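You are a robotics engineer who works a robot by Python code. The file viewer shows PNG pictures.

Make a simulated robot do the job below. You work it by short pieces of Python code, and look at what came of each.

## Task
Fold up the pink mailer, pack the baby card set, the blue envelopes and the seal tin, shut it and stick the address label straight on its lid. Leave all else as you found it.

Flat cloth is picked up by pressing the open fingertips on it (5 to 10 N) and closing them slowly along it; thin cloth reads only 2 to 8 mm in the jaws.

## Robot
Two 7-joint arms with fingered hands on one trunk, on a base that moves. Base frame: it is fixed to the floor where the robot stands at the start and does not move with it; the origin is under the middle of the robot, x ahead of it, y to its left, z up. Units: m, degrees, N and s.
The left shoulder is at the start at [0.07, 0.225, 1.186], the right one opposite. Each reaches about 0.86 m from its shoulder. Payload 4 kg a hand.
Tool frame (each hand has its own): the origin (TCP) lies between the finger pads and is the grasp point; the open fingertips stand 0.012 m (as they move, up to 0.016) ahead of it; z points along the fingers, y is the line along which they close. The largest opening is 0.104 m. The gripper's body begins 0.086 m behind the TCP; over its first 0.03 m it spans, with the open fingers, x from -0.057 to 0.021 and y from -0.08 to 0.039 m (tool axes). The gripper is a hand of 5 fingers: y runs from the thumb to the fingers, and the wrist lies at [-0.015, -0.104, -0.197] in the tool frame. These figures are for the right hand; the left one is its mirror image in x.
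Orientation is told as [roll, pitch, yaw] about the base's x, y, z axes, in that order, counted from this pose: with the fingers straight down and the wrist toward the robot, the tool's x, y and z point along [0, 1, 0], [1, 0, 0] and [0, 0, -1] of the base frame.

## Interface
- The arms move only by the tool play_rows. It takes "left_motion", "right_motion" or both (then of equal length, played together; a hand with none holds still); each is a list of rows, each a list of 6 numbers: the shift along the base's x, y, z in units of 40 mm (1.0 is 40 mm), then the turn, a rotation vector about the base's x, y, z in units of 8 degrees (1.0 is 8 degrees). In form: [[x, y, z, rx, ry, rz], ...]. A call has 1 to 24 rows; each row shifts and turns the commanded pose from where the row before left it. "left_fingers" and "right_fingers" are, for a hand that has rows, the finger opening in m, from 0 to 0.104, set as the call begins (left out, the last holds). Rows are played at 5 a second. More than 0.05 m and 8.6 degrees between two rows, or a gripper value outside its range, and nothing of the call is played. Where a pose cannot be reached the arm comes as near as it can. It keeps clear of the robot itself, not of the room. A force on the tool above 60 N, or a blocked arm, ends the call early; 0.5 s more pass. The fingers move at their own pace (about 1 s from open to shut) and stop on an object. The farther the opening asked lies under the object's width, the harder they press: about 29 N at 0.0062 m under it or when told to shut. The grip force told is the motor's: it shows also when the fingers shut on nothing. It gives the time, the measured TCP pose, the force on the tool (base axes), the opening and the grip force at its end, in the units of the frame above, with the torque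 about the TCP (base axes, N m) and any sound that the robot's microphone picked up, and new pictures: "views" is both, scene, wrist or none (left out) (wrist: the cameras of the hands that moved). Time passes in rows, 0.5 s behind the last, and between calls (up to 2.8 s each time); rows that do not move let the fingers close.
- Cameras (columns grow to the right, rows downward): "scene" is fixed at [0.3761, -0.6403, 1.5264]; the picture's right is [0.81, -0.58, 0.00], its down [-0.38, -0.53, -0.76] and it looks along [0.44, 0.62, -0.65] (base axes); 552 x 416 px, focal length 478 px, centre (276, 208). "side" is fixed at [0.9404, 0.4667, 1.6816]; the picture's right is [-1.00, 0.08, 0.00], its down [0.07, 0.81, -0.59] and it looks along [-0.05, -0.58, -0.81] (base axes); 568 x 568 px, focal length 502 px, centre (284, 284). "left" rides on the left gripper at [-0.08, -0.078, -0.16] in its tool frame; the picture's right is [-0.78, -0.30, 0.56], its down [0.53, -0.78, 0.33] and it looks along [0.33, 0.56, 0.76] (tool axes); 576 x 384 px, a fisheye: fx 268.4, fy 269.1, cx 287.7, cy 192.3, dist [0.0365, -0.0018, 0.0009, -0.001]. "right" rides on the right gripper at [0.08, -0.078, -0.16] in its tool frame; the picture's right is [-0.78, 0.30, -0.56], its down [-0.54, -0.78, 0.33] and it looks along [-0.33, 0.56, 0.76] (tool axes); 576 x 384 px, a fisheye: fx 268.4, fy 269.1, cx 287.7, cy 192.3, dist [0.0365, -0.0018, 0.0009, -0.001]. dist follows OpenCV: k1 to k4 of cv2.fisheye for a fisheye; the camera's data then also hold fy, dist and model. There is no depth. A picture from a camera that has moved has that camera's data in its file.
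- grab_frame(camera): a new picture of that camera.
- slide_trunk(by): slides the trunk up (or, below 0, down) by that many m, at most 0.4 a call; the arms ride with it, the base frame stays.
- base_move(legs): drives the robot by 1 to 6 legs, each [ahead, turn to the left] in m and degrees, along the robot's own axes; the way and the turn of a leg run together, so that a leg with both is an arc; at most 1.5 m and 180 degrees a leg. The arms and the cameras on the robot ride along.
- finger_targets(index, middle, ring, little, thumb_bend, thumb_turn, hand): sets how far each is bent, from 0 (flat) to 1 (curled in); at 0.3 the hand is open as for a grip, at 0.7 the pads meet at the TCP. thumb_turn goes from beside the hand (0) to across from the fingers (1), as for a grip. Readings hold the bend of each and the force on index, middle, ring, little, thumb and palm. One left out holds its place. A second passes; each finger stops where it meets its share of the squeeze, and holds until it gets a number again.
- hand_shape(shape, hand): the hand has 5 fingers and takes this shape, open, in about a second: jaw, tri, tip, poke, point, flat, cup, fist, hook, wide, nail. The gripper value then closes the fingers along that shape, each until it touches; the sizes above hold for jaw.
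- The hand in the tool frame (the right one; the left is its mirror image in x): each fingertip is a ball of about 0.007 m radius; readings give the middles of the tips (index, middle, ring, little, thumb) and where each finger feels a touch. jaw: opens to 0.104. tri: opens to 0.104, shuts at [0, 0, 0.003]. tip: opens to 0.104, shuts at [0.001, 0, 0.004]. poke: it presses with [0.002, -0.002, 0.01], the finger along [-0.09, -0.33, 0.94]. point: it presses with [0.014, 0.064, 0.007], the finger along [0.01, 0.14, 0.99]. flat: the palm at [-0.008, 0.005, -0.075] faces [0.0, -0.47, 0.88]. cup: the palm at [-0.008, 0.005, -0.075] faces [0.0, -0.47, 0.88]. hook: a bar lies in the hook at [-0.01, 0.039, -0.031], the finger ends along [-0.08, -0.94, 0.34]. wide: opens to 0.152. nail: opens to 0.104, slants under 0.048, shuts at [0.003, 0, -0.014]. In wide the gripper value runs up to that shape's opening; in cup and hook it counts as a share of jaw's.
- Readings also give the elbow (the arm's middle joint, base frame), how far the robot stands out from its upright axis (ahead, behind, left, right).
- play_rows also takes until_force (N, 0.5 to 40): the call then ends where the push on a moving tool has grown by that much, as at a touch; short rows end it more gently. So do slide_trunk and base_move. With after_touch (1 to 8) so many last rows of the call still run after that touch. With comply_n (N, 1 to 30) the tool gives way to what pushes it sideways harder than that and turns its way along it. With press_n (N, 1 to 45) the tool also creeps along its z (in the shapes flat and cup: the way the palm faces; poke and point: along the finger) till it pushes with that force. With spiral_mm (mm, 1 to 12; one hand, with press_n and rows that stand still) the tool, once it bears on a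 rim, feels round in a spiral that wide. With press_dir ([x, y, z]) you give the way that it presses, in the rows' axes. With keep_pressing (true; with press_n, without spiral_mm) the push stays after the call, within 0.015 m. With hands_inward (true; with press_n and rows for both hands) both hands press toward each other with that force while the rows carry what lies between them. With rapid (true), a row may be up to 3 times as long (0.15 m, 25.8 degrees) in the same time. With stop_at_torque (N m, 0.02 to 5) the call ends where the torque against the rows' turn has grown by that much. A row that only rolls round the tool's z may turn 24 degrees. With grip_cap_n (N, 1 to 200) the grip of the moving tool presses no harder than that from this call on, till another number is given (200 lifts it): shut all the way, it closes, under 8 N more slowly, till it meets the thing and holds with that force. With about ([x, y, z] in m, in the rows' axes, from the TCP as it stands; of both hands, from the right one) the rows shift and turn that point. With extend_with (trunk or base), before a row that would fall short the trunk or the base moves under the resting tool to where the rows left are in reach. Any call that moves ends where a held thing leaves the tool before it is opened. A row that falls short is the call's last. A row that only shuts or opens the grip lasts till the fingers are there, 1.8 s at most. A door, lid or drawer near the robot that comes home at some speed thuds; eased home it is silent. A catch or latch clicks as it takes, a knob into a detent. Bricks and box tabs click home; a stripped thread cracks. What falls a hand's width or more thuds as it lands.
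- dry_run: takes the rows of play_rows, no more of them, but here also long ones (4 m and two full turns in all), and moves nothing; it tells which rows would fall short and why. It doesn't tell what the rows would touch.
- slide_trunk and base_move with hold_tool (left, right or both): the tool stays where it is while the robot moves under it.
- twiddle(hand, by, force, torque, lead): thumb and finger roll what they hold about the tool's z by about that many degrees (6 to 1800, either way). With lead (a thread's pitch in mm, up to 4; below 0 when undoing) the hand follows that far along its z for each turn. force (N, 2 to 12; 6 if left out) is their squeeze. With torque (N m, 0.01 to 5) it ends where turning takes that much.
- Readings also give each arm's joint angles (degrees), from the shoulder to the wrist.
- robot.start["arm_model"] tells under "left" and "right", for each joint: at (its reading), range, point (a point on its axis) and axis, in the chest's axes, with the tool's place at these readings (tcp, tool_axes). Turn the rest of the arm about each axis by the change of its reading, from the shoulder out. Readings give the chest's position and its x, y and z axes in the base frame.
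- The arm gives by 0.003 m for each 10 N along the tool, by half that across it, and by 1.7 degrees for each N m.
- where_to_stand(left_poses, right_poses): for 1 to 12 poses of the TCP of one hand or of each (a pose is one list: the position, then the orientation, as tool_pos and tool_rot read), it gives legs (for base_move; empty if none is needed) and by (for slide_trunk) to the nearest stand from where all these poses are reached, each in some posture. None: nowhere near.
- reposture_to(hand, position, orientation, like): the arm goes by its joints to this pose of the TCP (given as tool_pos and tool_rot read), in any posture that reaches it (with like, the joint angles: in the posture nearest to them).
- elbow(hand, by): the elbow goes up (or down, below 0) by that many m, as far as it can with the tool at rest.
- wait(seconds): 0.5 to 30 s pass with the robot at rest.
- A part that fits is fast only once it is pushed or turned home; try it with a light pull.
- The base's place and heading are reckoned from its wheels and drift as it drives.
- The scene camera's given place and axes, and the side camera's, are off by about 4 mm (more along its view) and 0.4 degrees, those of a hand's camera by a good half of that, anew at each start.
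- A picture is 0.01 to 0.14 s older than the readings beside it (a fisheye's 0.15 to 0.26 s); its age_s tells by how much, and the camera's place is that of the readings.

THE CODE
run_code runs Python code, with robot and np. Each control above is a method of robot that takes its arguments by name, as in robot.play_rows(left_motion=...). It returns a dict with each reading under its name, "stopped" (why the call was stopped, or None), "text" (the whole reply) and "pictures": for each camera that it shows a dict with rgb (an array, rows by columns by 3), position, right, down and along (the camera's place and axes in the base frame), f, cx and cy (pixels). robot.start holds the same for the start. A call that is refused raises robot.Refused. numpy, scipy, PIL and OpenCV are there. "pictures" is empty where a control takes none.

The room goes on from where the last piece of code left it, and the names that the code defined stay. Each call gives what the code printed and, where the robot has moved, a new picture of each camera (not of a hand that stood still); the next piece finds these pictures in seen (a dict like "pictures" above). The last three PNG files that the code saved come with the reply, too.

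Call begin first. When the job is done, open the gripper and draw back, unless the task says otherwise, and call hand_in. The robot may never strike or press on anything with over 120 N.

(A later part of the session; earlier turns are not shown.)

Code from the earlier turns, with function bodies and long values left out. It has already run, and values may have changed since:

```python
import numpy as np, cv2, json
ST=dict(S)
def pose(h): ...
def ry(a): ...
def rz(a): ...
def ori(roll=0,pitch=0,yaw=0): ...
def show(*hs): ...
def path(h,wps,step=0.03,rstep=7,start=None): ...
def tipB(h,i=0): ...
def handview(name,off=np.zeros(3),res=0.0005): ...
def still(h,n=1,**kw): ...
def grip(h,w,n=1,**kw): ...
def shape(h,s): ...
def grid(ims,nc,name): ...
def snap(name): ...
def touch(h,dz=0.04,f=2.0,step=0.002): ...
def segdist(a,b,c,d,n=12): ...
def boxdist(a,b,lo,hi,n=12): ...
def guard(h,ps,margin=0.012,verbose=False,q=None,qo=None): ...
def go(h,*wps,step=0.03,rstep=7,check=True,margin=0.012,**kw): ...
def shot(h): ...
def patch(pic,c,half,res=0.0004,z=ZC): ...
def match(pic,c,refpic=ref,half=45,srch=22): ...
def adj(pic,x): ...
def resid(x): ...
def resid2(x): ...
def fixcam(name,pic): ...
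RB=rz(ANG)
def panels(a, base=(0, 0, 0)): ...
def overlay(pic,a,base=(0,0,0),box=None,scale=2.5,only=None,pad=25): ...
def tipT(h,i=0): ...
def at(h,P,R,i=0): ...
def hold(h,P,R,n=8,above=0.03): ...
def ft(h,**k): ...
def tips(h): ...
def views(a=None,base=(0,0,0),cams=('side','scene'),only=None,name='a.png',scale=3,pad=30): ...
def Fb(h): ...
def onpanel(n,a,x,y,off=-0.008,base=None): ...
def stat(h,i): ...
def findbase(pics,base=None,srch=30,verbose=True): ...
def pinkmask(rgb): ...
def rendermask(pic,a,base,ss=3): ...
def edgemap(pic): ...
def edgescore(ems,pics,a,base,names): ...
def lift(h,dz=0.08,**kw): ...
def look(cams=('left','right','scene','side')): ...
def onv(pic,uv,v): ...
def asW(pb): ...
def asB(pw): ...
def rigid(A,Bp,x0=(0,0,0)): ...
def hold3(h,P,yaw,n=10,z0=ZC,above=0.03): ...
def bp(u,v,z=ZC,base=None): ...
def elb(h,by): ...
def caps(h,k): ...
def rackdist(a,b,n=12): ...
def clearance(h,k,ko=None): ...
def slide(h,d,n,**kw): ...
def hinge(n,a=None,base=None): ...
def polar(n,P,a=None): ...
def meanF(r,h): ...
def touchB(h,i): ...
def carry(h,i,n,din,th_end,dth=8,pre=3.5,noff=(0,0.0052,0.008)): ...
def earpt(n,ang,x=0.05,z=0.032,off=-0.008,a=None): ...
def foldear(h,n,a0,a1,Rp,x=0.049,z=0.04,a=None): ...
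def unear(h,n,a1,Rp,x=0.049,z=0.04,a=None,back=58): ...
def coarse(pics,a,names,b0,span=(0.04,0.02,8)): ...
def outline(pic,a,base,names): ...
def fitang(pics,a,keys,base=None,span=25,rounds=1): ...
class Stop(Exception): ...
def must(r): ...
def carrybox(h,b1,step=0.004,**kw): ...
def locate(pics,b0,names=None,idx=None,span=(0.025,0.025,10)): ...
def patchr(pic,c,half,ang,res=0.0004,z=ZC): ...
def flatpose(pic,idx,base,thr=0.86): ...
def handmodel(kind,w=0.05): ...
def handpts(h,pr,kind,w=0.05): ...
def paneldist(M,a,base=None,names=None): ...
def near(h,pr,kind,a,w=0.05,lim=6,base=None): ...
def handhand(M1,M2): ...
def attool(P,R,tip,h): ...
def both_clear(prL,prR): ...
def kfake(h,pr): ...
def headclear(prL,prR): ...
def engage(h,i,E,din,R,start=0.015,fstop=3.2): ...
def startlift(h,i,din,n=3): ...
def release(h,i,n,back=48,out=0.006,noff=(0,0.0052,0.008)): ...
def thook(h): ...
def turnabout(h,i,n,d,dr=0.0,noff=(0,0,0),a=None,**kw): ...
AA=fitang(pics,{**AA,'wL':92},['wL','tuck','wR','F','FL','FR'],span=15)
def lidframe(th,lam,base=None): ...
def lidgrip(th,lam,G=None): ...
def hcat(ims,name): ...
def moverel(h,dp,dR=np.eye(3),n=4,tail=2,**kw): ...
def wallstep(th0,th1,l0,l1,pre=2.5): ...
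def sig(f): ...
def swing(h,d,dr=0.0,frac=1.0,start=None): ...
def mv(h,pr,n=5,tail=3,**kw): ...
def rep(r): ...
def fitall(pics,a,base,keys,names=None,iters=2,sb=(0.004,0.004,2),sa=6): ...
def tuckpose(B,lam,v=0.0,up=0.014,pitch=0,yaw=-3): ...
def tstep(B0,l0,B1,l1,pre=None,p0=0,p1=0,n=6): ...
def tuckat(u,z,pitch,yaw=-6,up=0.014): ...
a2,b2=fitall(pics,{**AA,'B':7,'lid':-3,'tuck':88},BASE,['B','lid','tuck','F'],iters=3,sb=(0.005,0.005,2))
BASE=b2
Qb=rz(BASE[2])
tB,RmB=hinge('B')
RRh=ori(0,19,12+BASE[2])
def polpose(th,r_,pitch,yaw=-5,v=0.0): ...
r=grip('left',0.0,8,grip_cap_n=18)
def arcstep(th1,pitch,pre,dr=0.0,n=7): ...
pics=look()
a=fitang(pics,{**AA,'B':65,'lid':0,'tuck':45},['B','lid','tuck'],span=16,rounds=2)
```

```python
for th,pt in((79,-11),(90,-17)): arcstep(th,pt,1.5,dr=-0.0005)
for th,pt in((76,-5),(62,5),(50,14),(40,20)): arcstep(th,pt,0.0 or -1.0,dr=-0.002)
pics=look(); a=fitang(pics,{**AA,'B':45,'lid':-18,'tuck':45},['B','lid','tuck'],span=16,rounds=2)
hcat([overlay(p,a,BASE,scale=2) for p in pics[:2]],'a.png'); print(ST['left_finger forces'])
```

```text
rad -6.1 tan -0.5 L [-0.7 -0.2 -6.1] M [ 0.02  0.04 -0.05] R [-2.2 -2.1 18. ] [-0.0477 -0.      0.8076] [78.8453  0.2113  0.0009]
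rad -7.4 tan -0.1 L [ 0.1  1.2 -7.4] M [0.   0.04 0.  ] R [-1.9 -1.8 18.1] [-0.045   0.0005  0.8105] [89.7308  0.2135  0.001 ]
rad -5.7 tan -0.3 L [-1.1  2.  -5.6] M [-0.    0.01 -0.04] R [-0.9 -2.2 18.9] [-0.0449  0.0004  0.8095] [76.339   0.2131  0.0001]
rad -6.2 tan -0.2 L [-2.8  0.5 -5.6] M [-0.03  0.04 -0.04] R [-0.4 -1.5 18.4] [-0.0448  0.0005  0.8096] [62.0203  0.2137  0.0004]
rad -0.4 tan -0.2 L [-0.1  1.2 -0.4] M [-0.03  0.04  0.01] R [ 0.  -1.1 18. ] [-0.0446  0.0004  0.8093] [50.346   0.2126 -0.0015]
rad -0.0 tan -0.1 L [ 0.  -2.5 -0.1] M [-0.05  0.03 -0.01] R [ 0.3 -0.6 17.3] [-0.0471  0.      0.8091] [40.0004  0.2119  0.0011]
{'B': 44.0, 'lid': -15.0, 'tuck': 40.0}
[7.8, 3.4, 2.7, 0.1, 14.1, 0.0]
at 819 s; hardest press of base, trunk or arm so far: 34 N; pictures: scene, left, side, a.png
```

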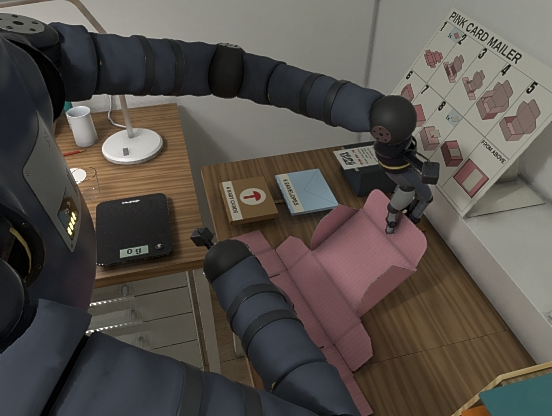

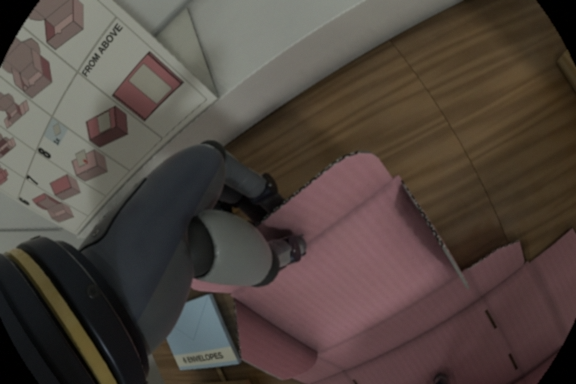

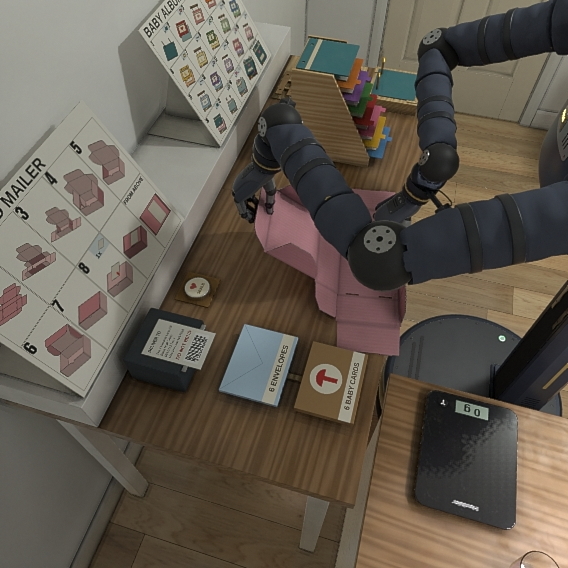

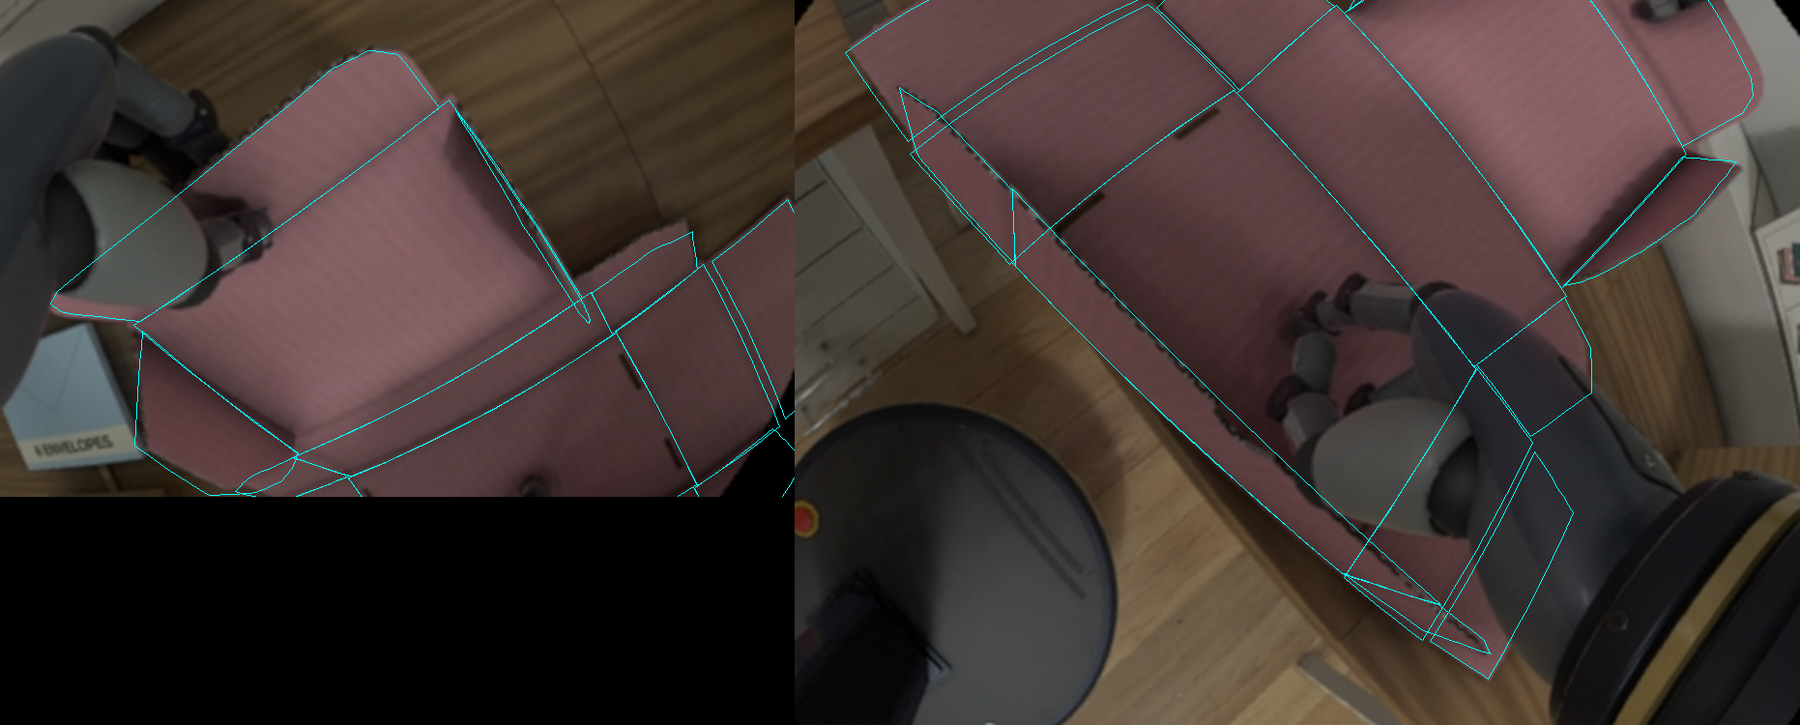

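```python
a2,b2=fitall(pics,a,BASE,['B','lid','tuck','F'],iters=3,sb=(0.005,0.005,2))
BASE=b2; Qb=rz(BASE[2]); tB,RmB=hinge('B'); axB=-RmB[:,1]
(Rm,t),_=panels(a2,BASE)['tuck']; p,R=pose('left'); print('TCP in tuck frame',Rm.T@(p-t),polar('B',p))
def pstep(th,r_,pt,n=4):
    pr=polpose(th,r_,pt); r=must(mv('left',pr,n=n)); F=meanF(r,'left')@Qb; t=np.radians(th)
    print('rad %.1f tan %.1f'%(F@[np.cos(t),0,np.sin(t)],F@[-np.sin(t),0,np.cos(t)]),end=' '); rep(r); return F@[np.cos(t),0,np.sin(t)]
r0=polar('B',p)[1]
for th,dr in((31,0.004),(29,0.008),(28,0.012),(28,0.018),(28,0.026)):
    if pstep(th,r0-dr,20)>8: break
pics=look(); a=fitang(pics,{**AA,'B':60,'lid':-52,'tuck':62},['B','lid','tuck'],span=16,rounds=2)
hcat([overlay(p,a,BASE,scale=2) for p in pics[:2]],'a.png'); print(ST['left_finger forces'])
```

```text
[-0.0467  0.0016  9.8288] {'B': 44.0, 'lid': -12.0, 'tuck': 38.0, 'F': 89.0}
TCP in tuck frame [0.02477068 0.00259002 0.00316561] (np.float64(40.47540107021703), np.float64(0.20997609146862198), np.float64(0.0025900178995884454))
rad 1.8 tan -0.3 L [1.7 0.6 0.6] M [-0.    0.01  0.  ] R [ 0.3 -0.5 17.9] [-0.0479 -0.0001  0.8084] [30.7755  0.2068  0.001 ]
rad 5.8 tan 0.0 L [5.1 2.4 2.8] M [-0.02 -0.05 -0.02] R [-0.2 -0.7 18.7] [-0.046  -0.0004  0.8067] [29.1793  0.2053  0.0011]
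rad 9.8 tan -0.8 L [9.1 1.2 3.9] M [ 0.   -0.16 -0.07] R [-1.1 -1.7 19. ] [-0.0465 -0.0003  0.8068] [27.7957  0.2022 -0.0019]
{'B': 34.0, 'lid': -28.0, 'tuck': 78.0}
[12.7, 6.5, 3.3, 0.0, 13.4, 0.1]
at 824 s; hardest press of base, trunk or arm so far: 34 N; pictures: scene, left, side, a.png
```

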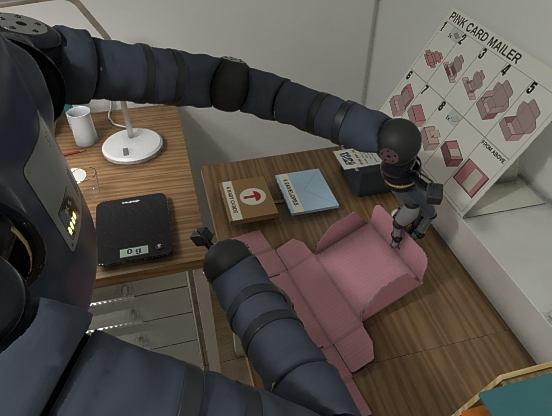

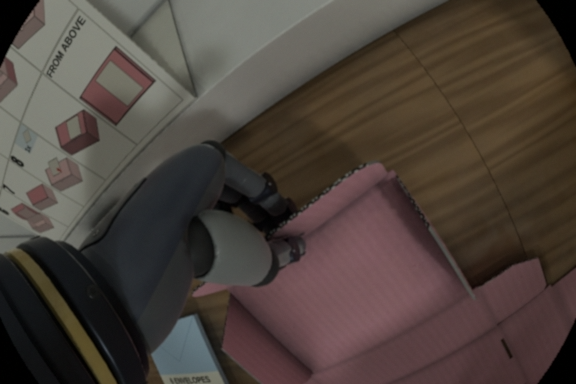

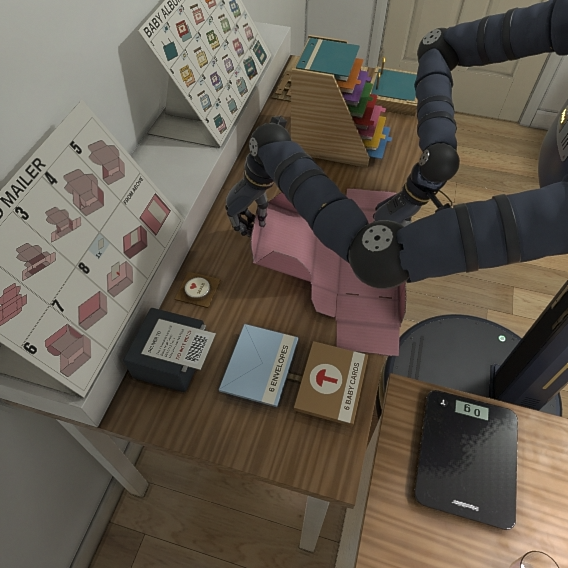

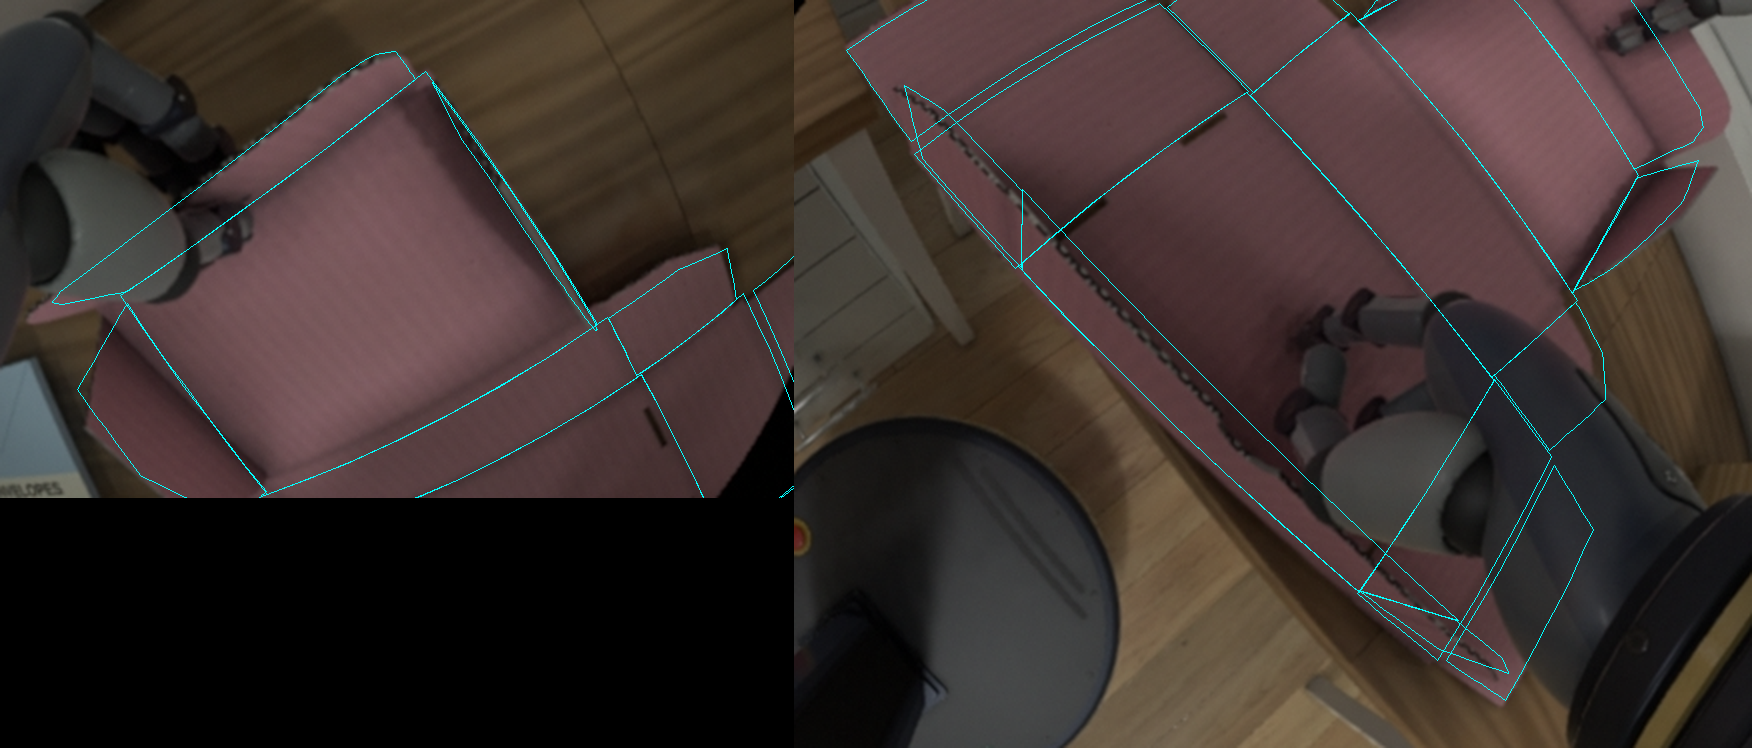

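```python
def fit3(pics,a,base,Br,Lr,Tr,names=('B','BL','BR','lid','wR','wL','tuck')):
    ems=[np.minimum(edgemap(p),0.7) for p in pics]; best=[]
    for B in Br:
        for L in Lr:
            best.append((edgescore(ems,pics,{**a,'B':B,'lid':L},base,[n for n in names if n!='tuck']),B,L))
    best.sort(reverse=True); _,B,L=best[0]
    T=max((edgescore(ems,pics,{**a,'B':B,'lid':L,'tuck':t},base,['tuck']),t) for t in Tr)[1]
    print(B,L,T,[(round(s),b,l) for s,b,l in best[:4]]); return {**a,'B':B,'lid':L,'tuck':T}
pics10=pics
a=fit3(pics,AA,BASE,range(14,50,2),range(-40,14,2),range(40,110,2)); a,b2=fitall(pics,a,BASE,['B','lid','tuck','F'],iters=2,sa=3)
(Rm,t),_=panels(a,b2)['tuck']; p,R=pose('left'); print('TCP in tuck frame',Rm.T@(p-t)); print(ST['left_touch'] if 'left_touch' in ST else None, ST['left_fingertips'])
hcat([overlay(p,a,b2,scale=2) for p in pics[:2]],'a.png')
pstep(29,0.205,20)
```

```text
24 -4 68 [(940, 24, -4), (935, 22, 0), (929, 26, -8), (929, 28, -10)]
[-0.0472  0.0011  9.5788] {'B': 24.0, 'lid': -4.0, 'tuck': 67.0, 'F': 88.0}
TCP in tuck frame [ 0.02482143 -0.0004256   0.00011912]
[[-0.0053, 0.0062, 0.0052], [0.0099, 0.005, 0.0046], [0.0268, 0.002, 0.0007], None, [0.0004, 0.0017, 0.0019]] [[-0.0055, 0.0094, 0.0041], [0.0108, 0.0086, 0.0026], [0.028, 0.0077, 0.0001], [0.0425, 0.0072, -0.0123], [0.0009, -0.003, 0.0019]]
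rad 8.2 tan -0.8 L [ 7.6 -0.4  3.3] M [-0.02 -0.12 -0.08] R [-2.1 -1.2 18.1] [-0.0474 -0.002   0.8082] [29.096   0.2013 -0.0014]
at 825 s; hardest press of base, trunk or arm so far: 34 N; pictures: scene, left, side, a.png
```

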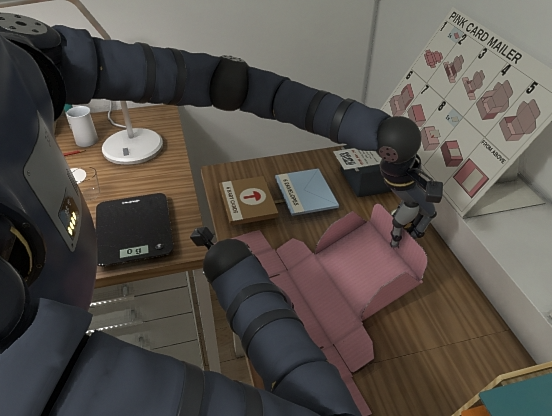

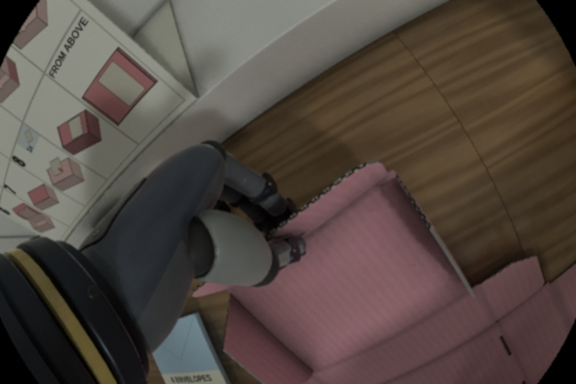

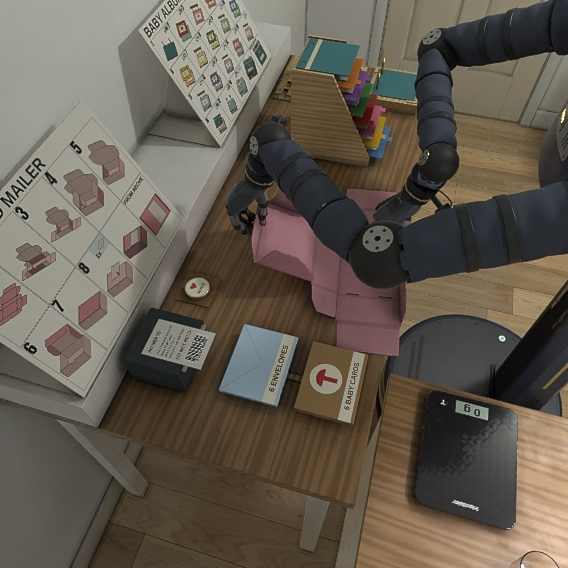

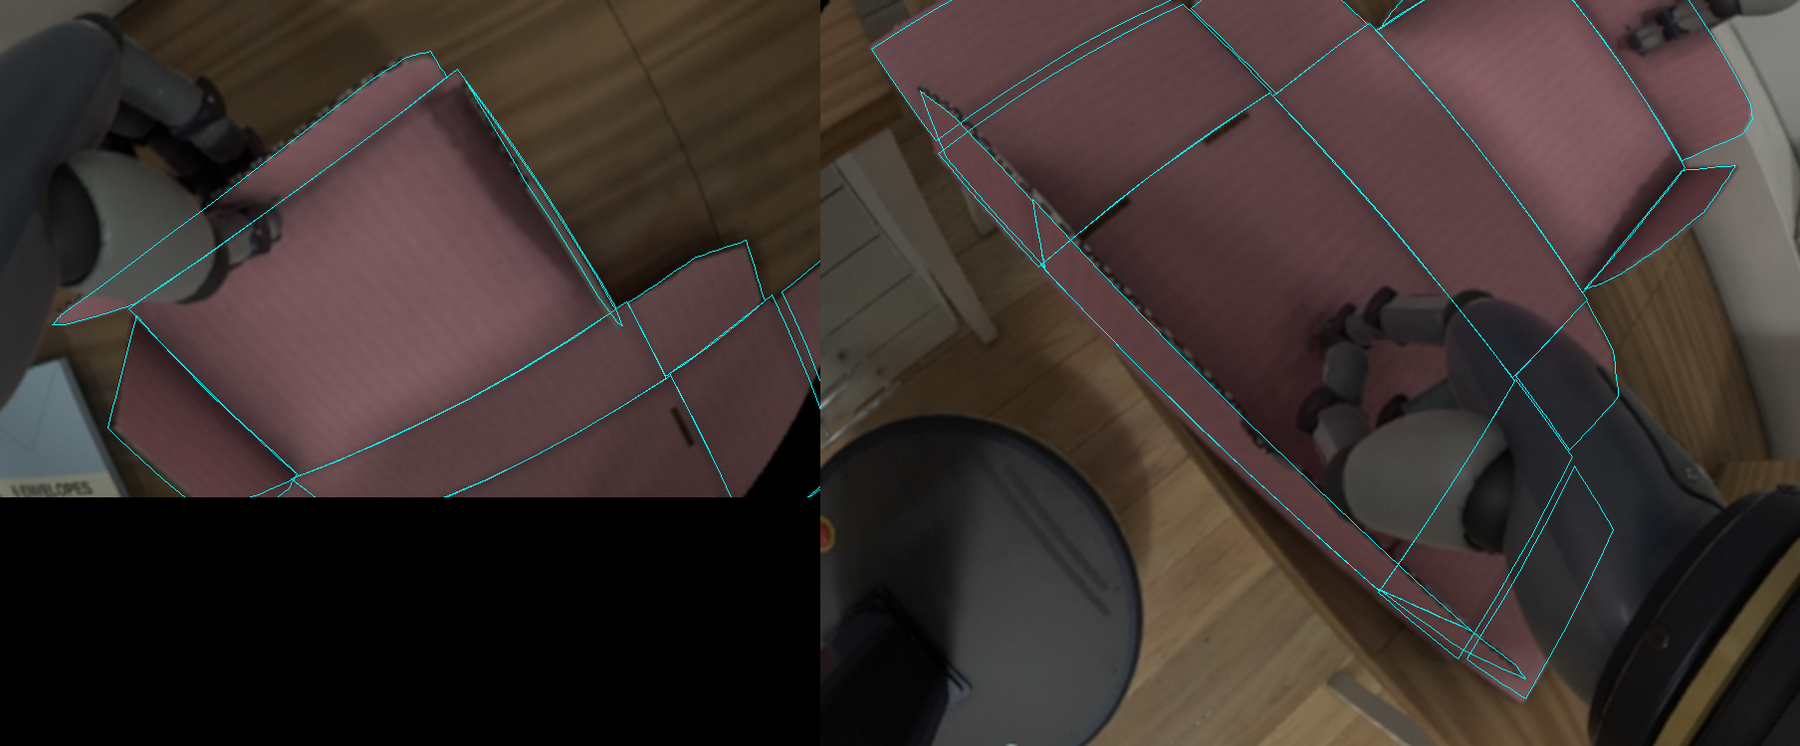

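```python
BASE=b2; Qb=rz(BASE[2]); tB,RmB=hinge('B'); axB=-RmB[:,1]
pstep(29,0.209,22); grip('left',0.016,5)
r=must(mv('left',polpose(26,0.198,25),n=5)); rep(r)
pics=look(); a=fit3(pics,{**AA,'F':90},BASE,range(14,50,2),range(-40,14,2),range(30,110,2))
(Rm,t),_=panels(a,BASE)['tuck']; p,R=pose('left'); print('TCP in tuck frame',Rm.T@(p-t),ST['left_finger forces'])
hcat([overlay(p,a,BASE,scale=2) for p in pics[:2]],'a.png')
```

```text
rad 2.4 tan 0.2 L [ 2.  -0.6  1.3] M [-0.07 -0.01 -0.04] R [-1.4 -1.9 18.1] [-0.0477  0.0008  0.8085] [28.8353  0.2055  0.0018]
L [-0.   0.1  0.2] M [-0.02 -0.01 -0.01] R [-0.4 -1.4 18. ] [-0.0484  0.0015  0.8077] [26.0583  0.1965 -0.0013]
24 0 40 [(894, 24, 0), (892, 26, -4), (891, 24, 2), (888, 28, -6)]
TCP in tuck frame [ 0.00827716 -0.00126117  0.00221381] [0.1, 0.0, 0.1, 0.1, 0.1, 0.1]
at 832 s; hardest press of base, trunk or arm so far: 34 N; pictures: scene, right, left, side, a.png
```

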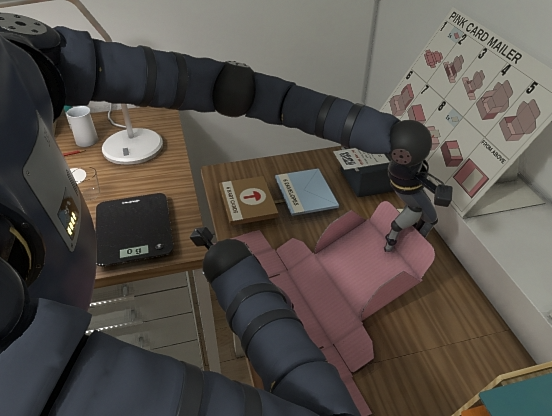

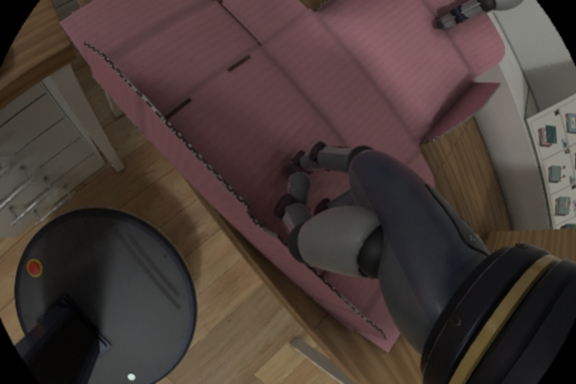

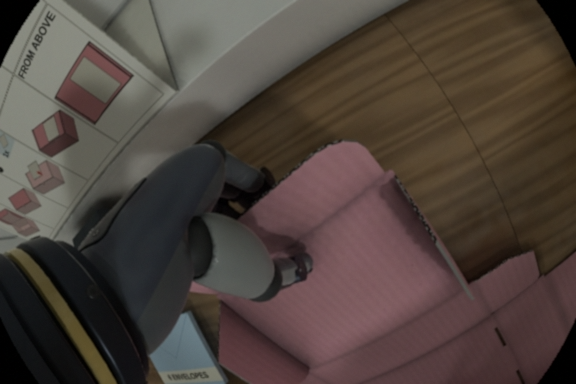

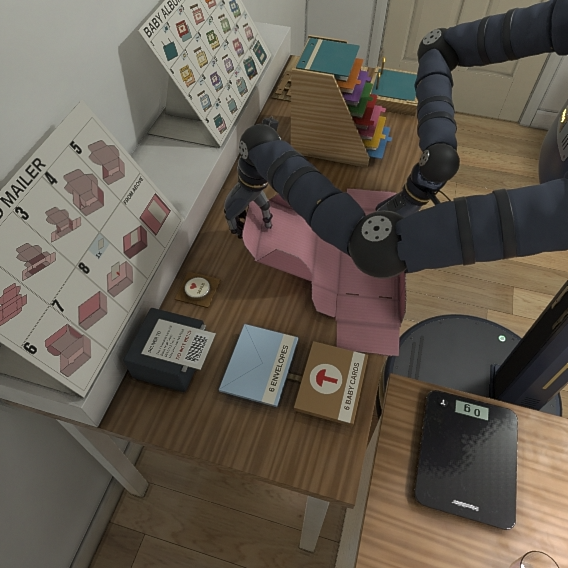

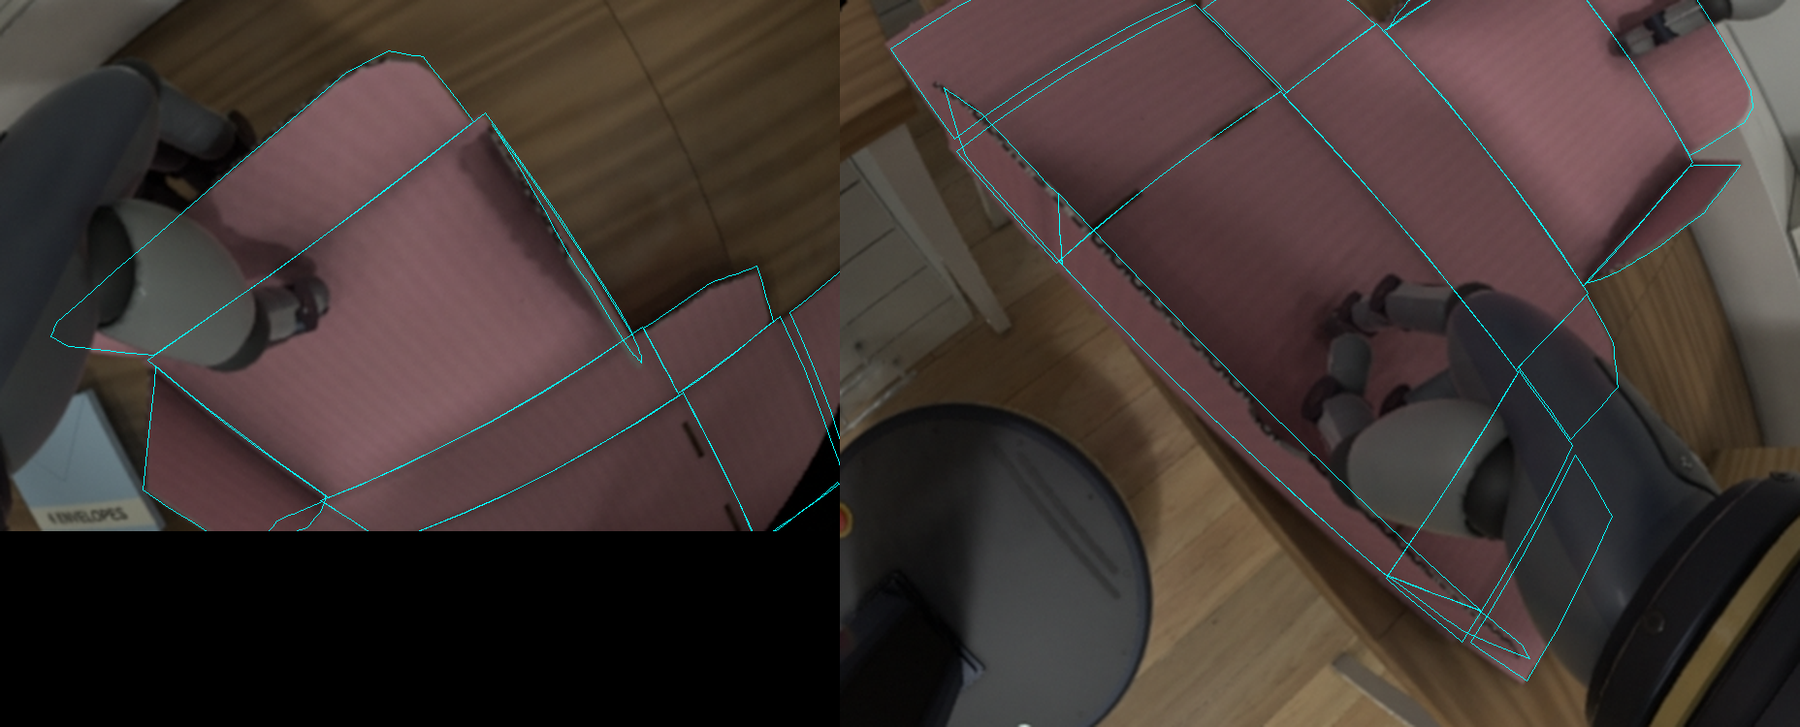

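```python
r=must(mv('left',polpose(15,0.198,25),n=6)); rep(r)
r=must(mv('left',polpose(4.6,0.196,25),n=8,until_force=3)); rep(r)
pics=look(); a=fit3(pics,{**AA,'F':90},BASE,range(0,26,1),range(-36,10,2),range(30,110,2))
(Rm,t),_=panels(a,BASE)['tuck']; p,R=pose('left'); print('TCP in tuck frame',Rm.T@(p-t),t,ST['left_finger forces'],tipB('left',0),tipB('left',4))
hcat([overlay(p,a,BASE,scale=2) for p in pics[:2]],'a.png'); hcat([overlay(p,a,BASE,scale=4) for p in pics[2:]],'b.png')
```

```text
L [ 0.2 -0.2  0. ] M [ 0.01 -0.02 -0.04] R [-0.6 -1.  17. ] [-0.0464 -0.0012  0.8103] [15.3118  0.1999  0.0007]
L [0.6 0.1 0.6] M [0.01 0.03 0.02] R [-0.8 -1.4 17.4] [-0.0462 -0.0015  0.8076] [4.5069 0.1947 0.0005]
6 -2 48 [(902, 6, -2), (902, 7, -4), (900, 3, 2), (899, 5, 0)]
TCP in tuck frame [ 0.00151744  0.00040021 -0.0028622 ] [0.20557107 0.04376069 0.81686639] [0.2, 0.0, 0.0, 0.0, 0.4, 0.0] [0.22146463 0.03954038 0.80583155] [0.19267109 0.0438461  0.82008543]
at 838 s; hardest press of base, trunk or arm so far: 34 N; pictures: scene, left, side, a.png, b.png
```

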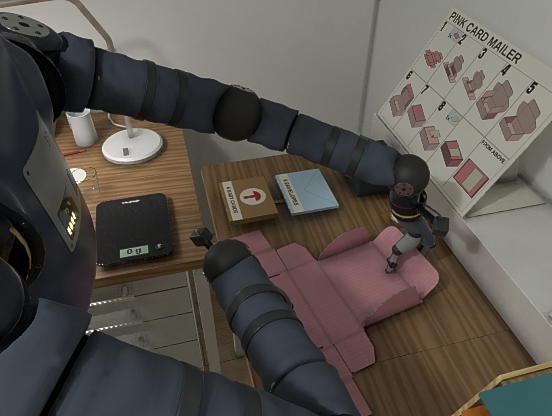

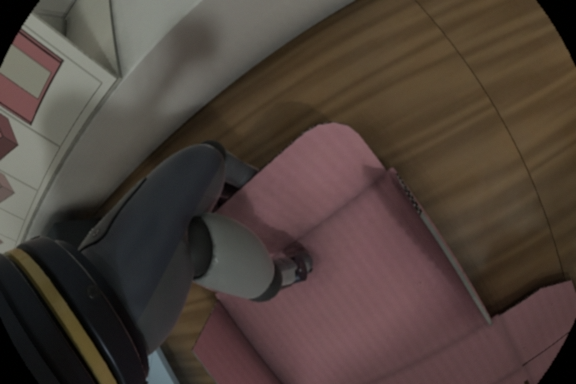

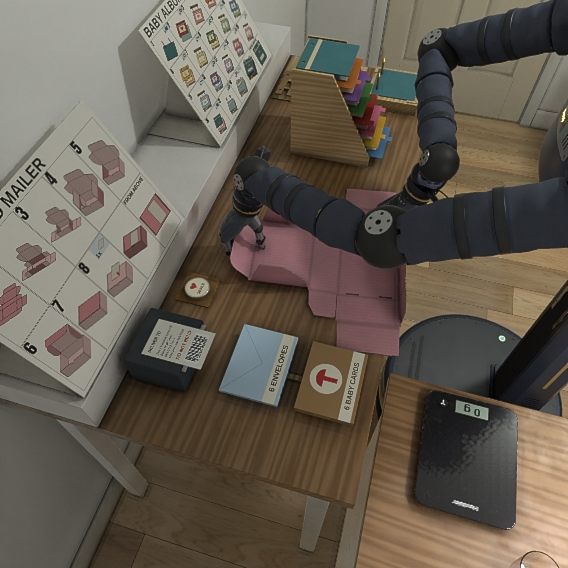

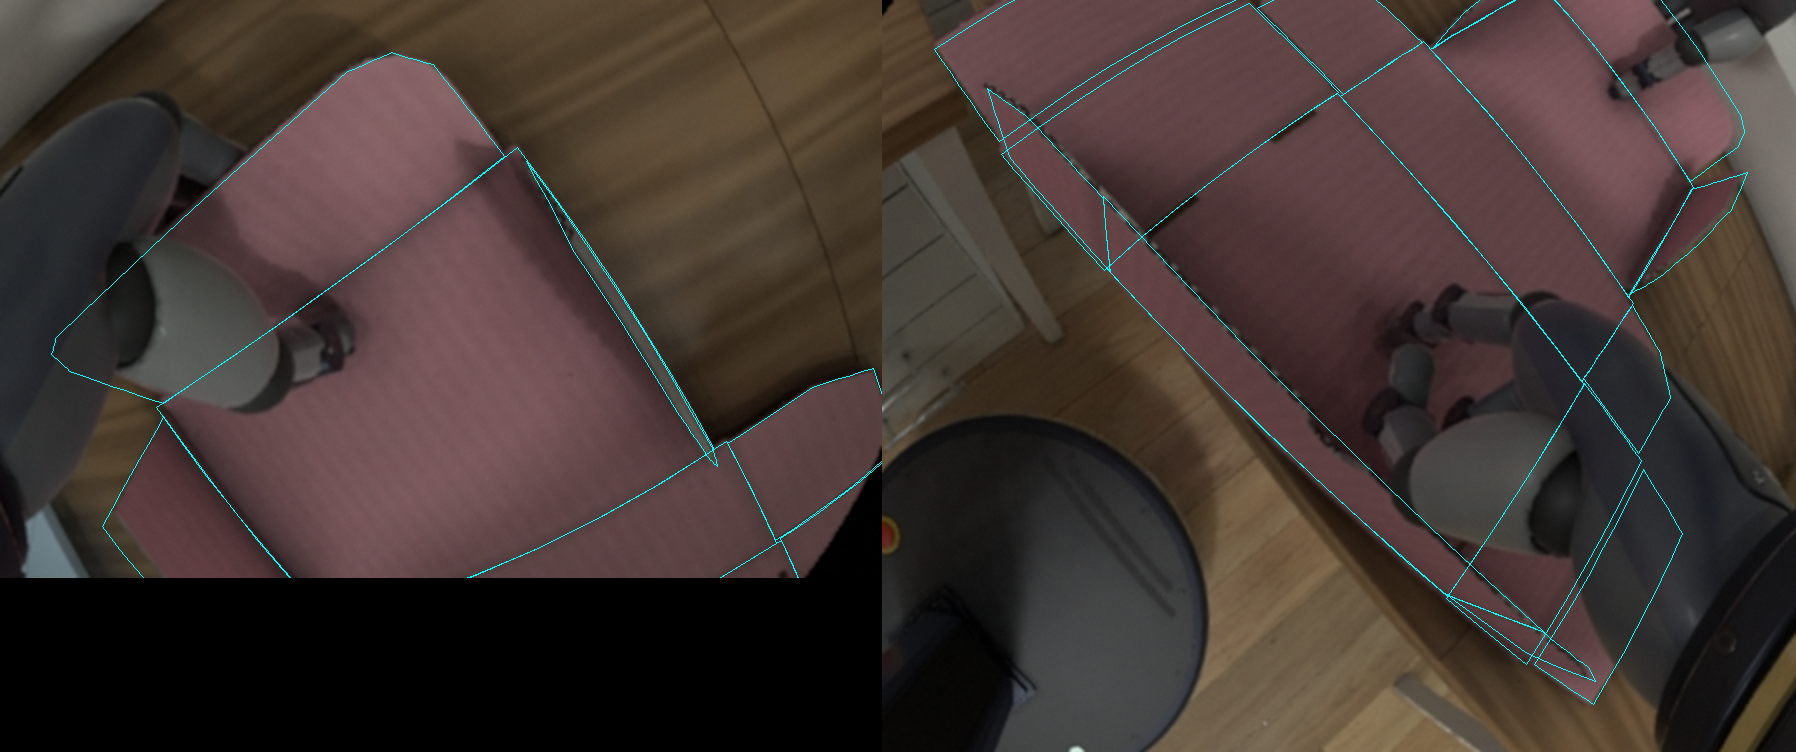

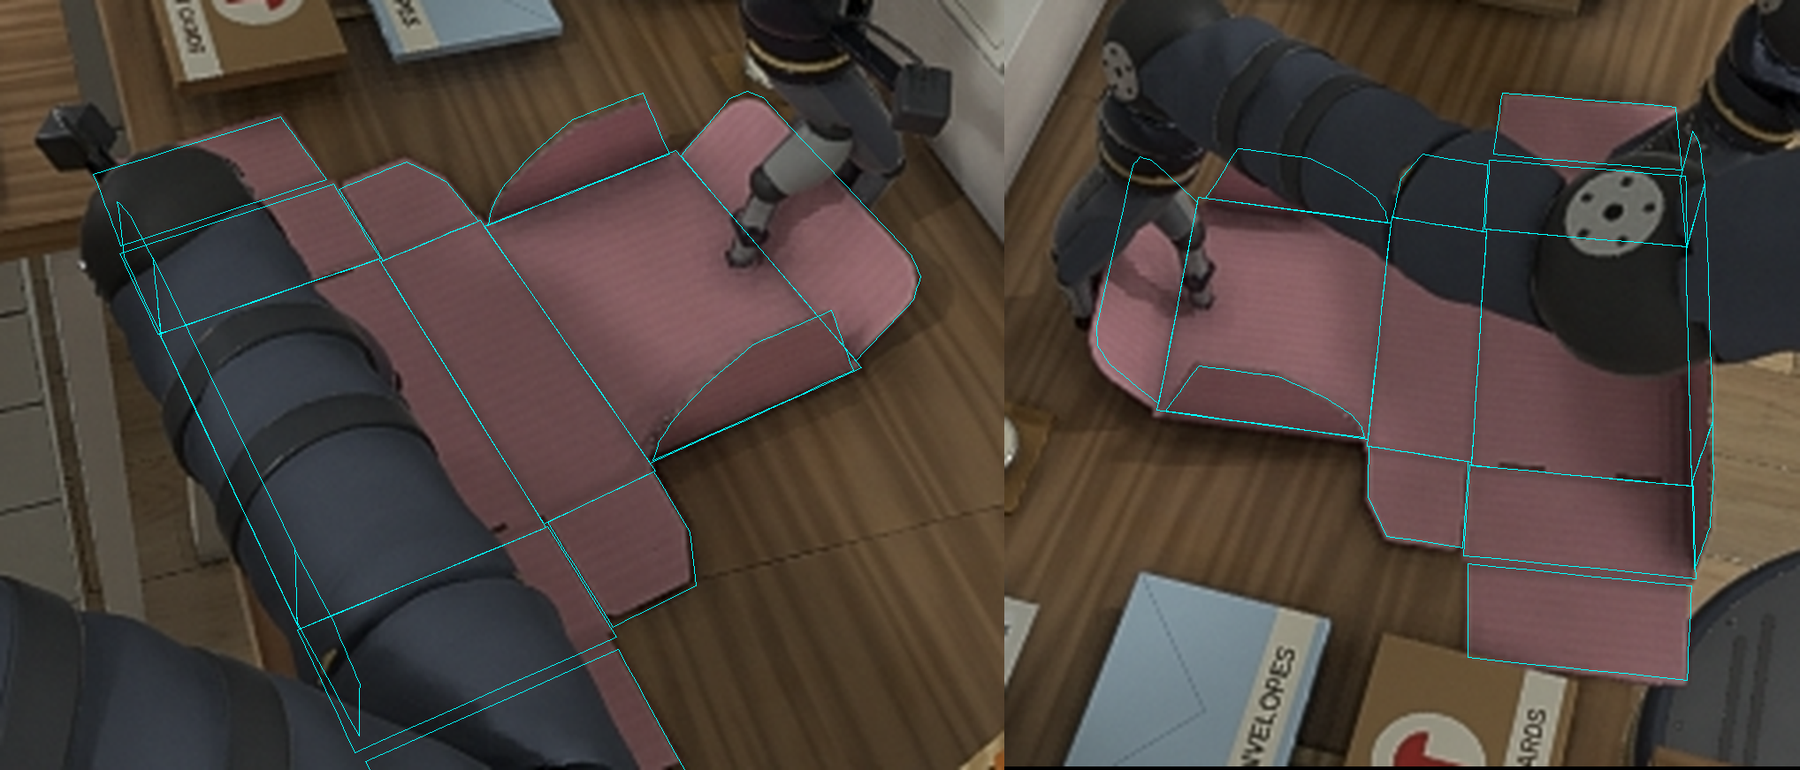

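```python
grip('left',0.03,3)
p,R=pose('left'); go('left',(p-R[:,2]*0.075,None),step=0.008)
go('left',(np.array([0.11,0.12,0.96]),ori(0,0,-60)),step=0.02)
pics=look(); a=fit3(pics,{**AA,'F':90},BASE,range(0,40,1),range(-16,10,2),range(30,110,2))
a,b2=fitall(pics,a,BASE,['B','lid','tuck','F','wL','wR'],iters=2,sa=5)
hcat([overlay(p,a,b2,scale=2) for p in pics[:2]],'a.png'); show('left')
```

```text
10 -2 38 [(953, 10, -2), (949, 9, 0), (946, 11, -4), (940, 8, 2)]
[-0.0477  0.0026  9.3288] {'B': 10.0, 'lid': -2.0, 'tuck': 37.0, 'F': 89.0, 'wL': 88.0, 'wR': 96.0}
left p [0.1092 0.1214 0.9594] rpy [  0.3   0.1 -60.1] F [-0.6 -0.2  0. ] w 0.0314 ff [0.0, 0.0, 0.0, 0.1, 0.0, 0.0] q [ 61  50 -68  99  83 -57 -19]
at 845 s; hardest press of base, trunk or arm so far: 34 N; pictures: scene, right, left, side, a.png
```

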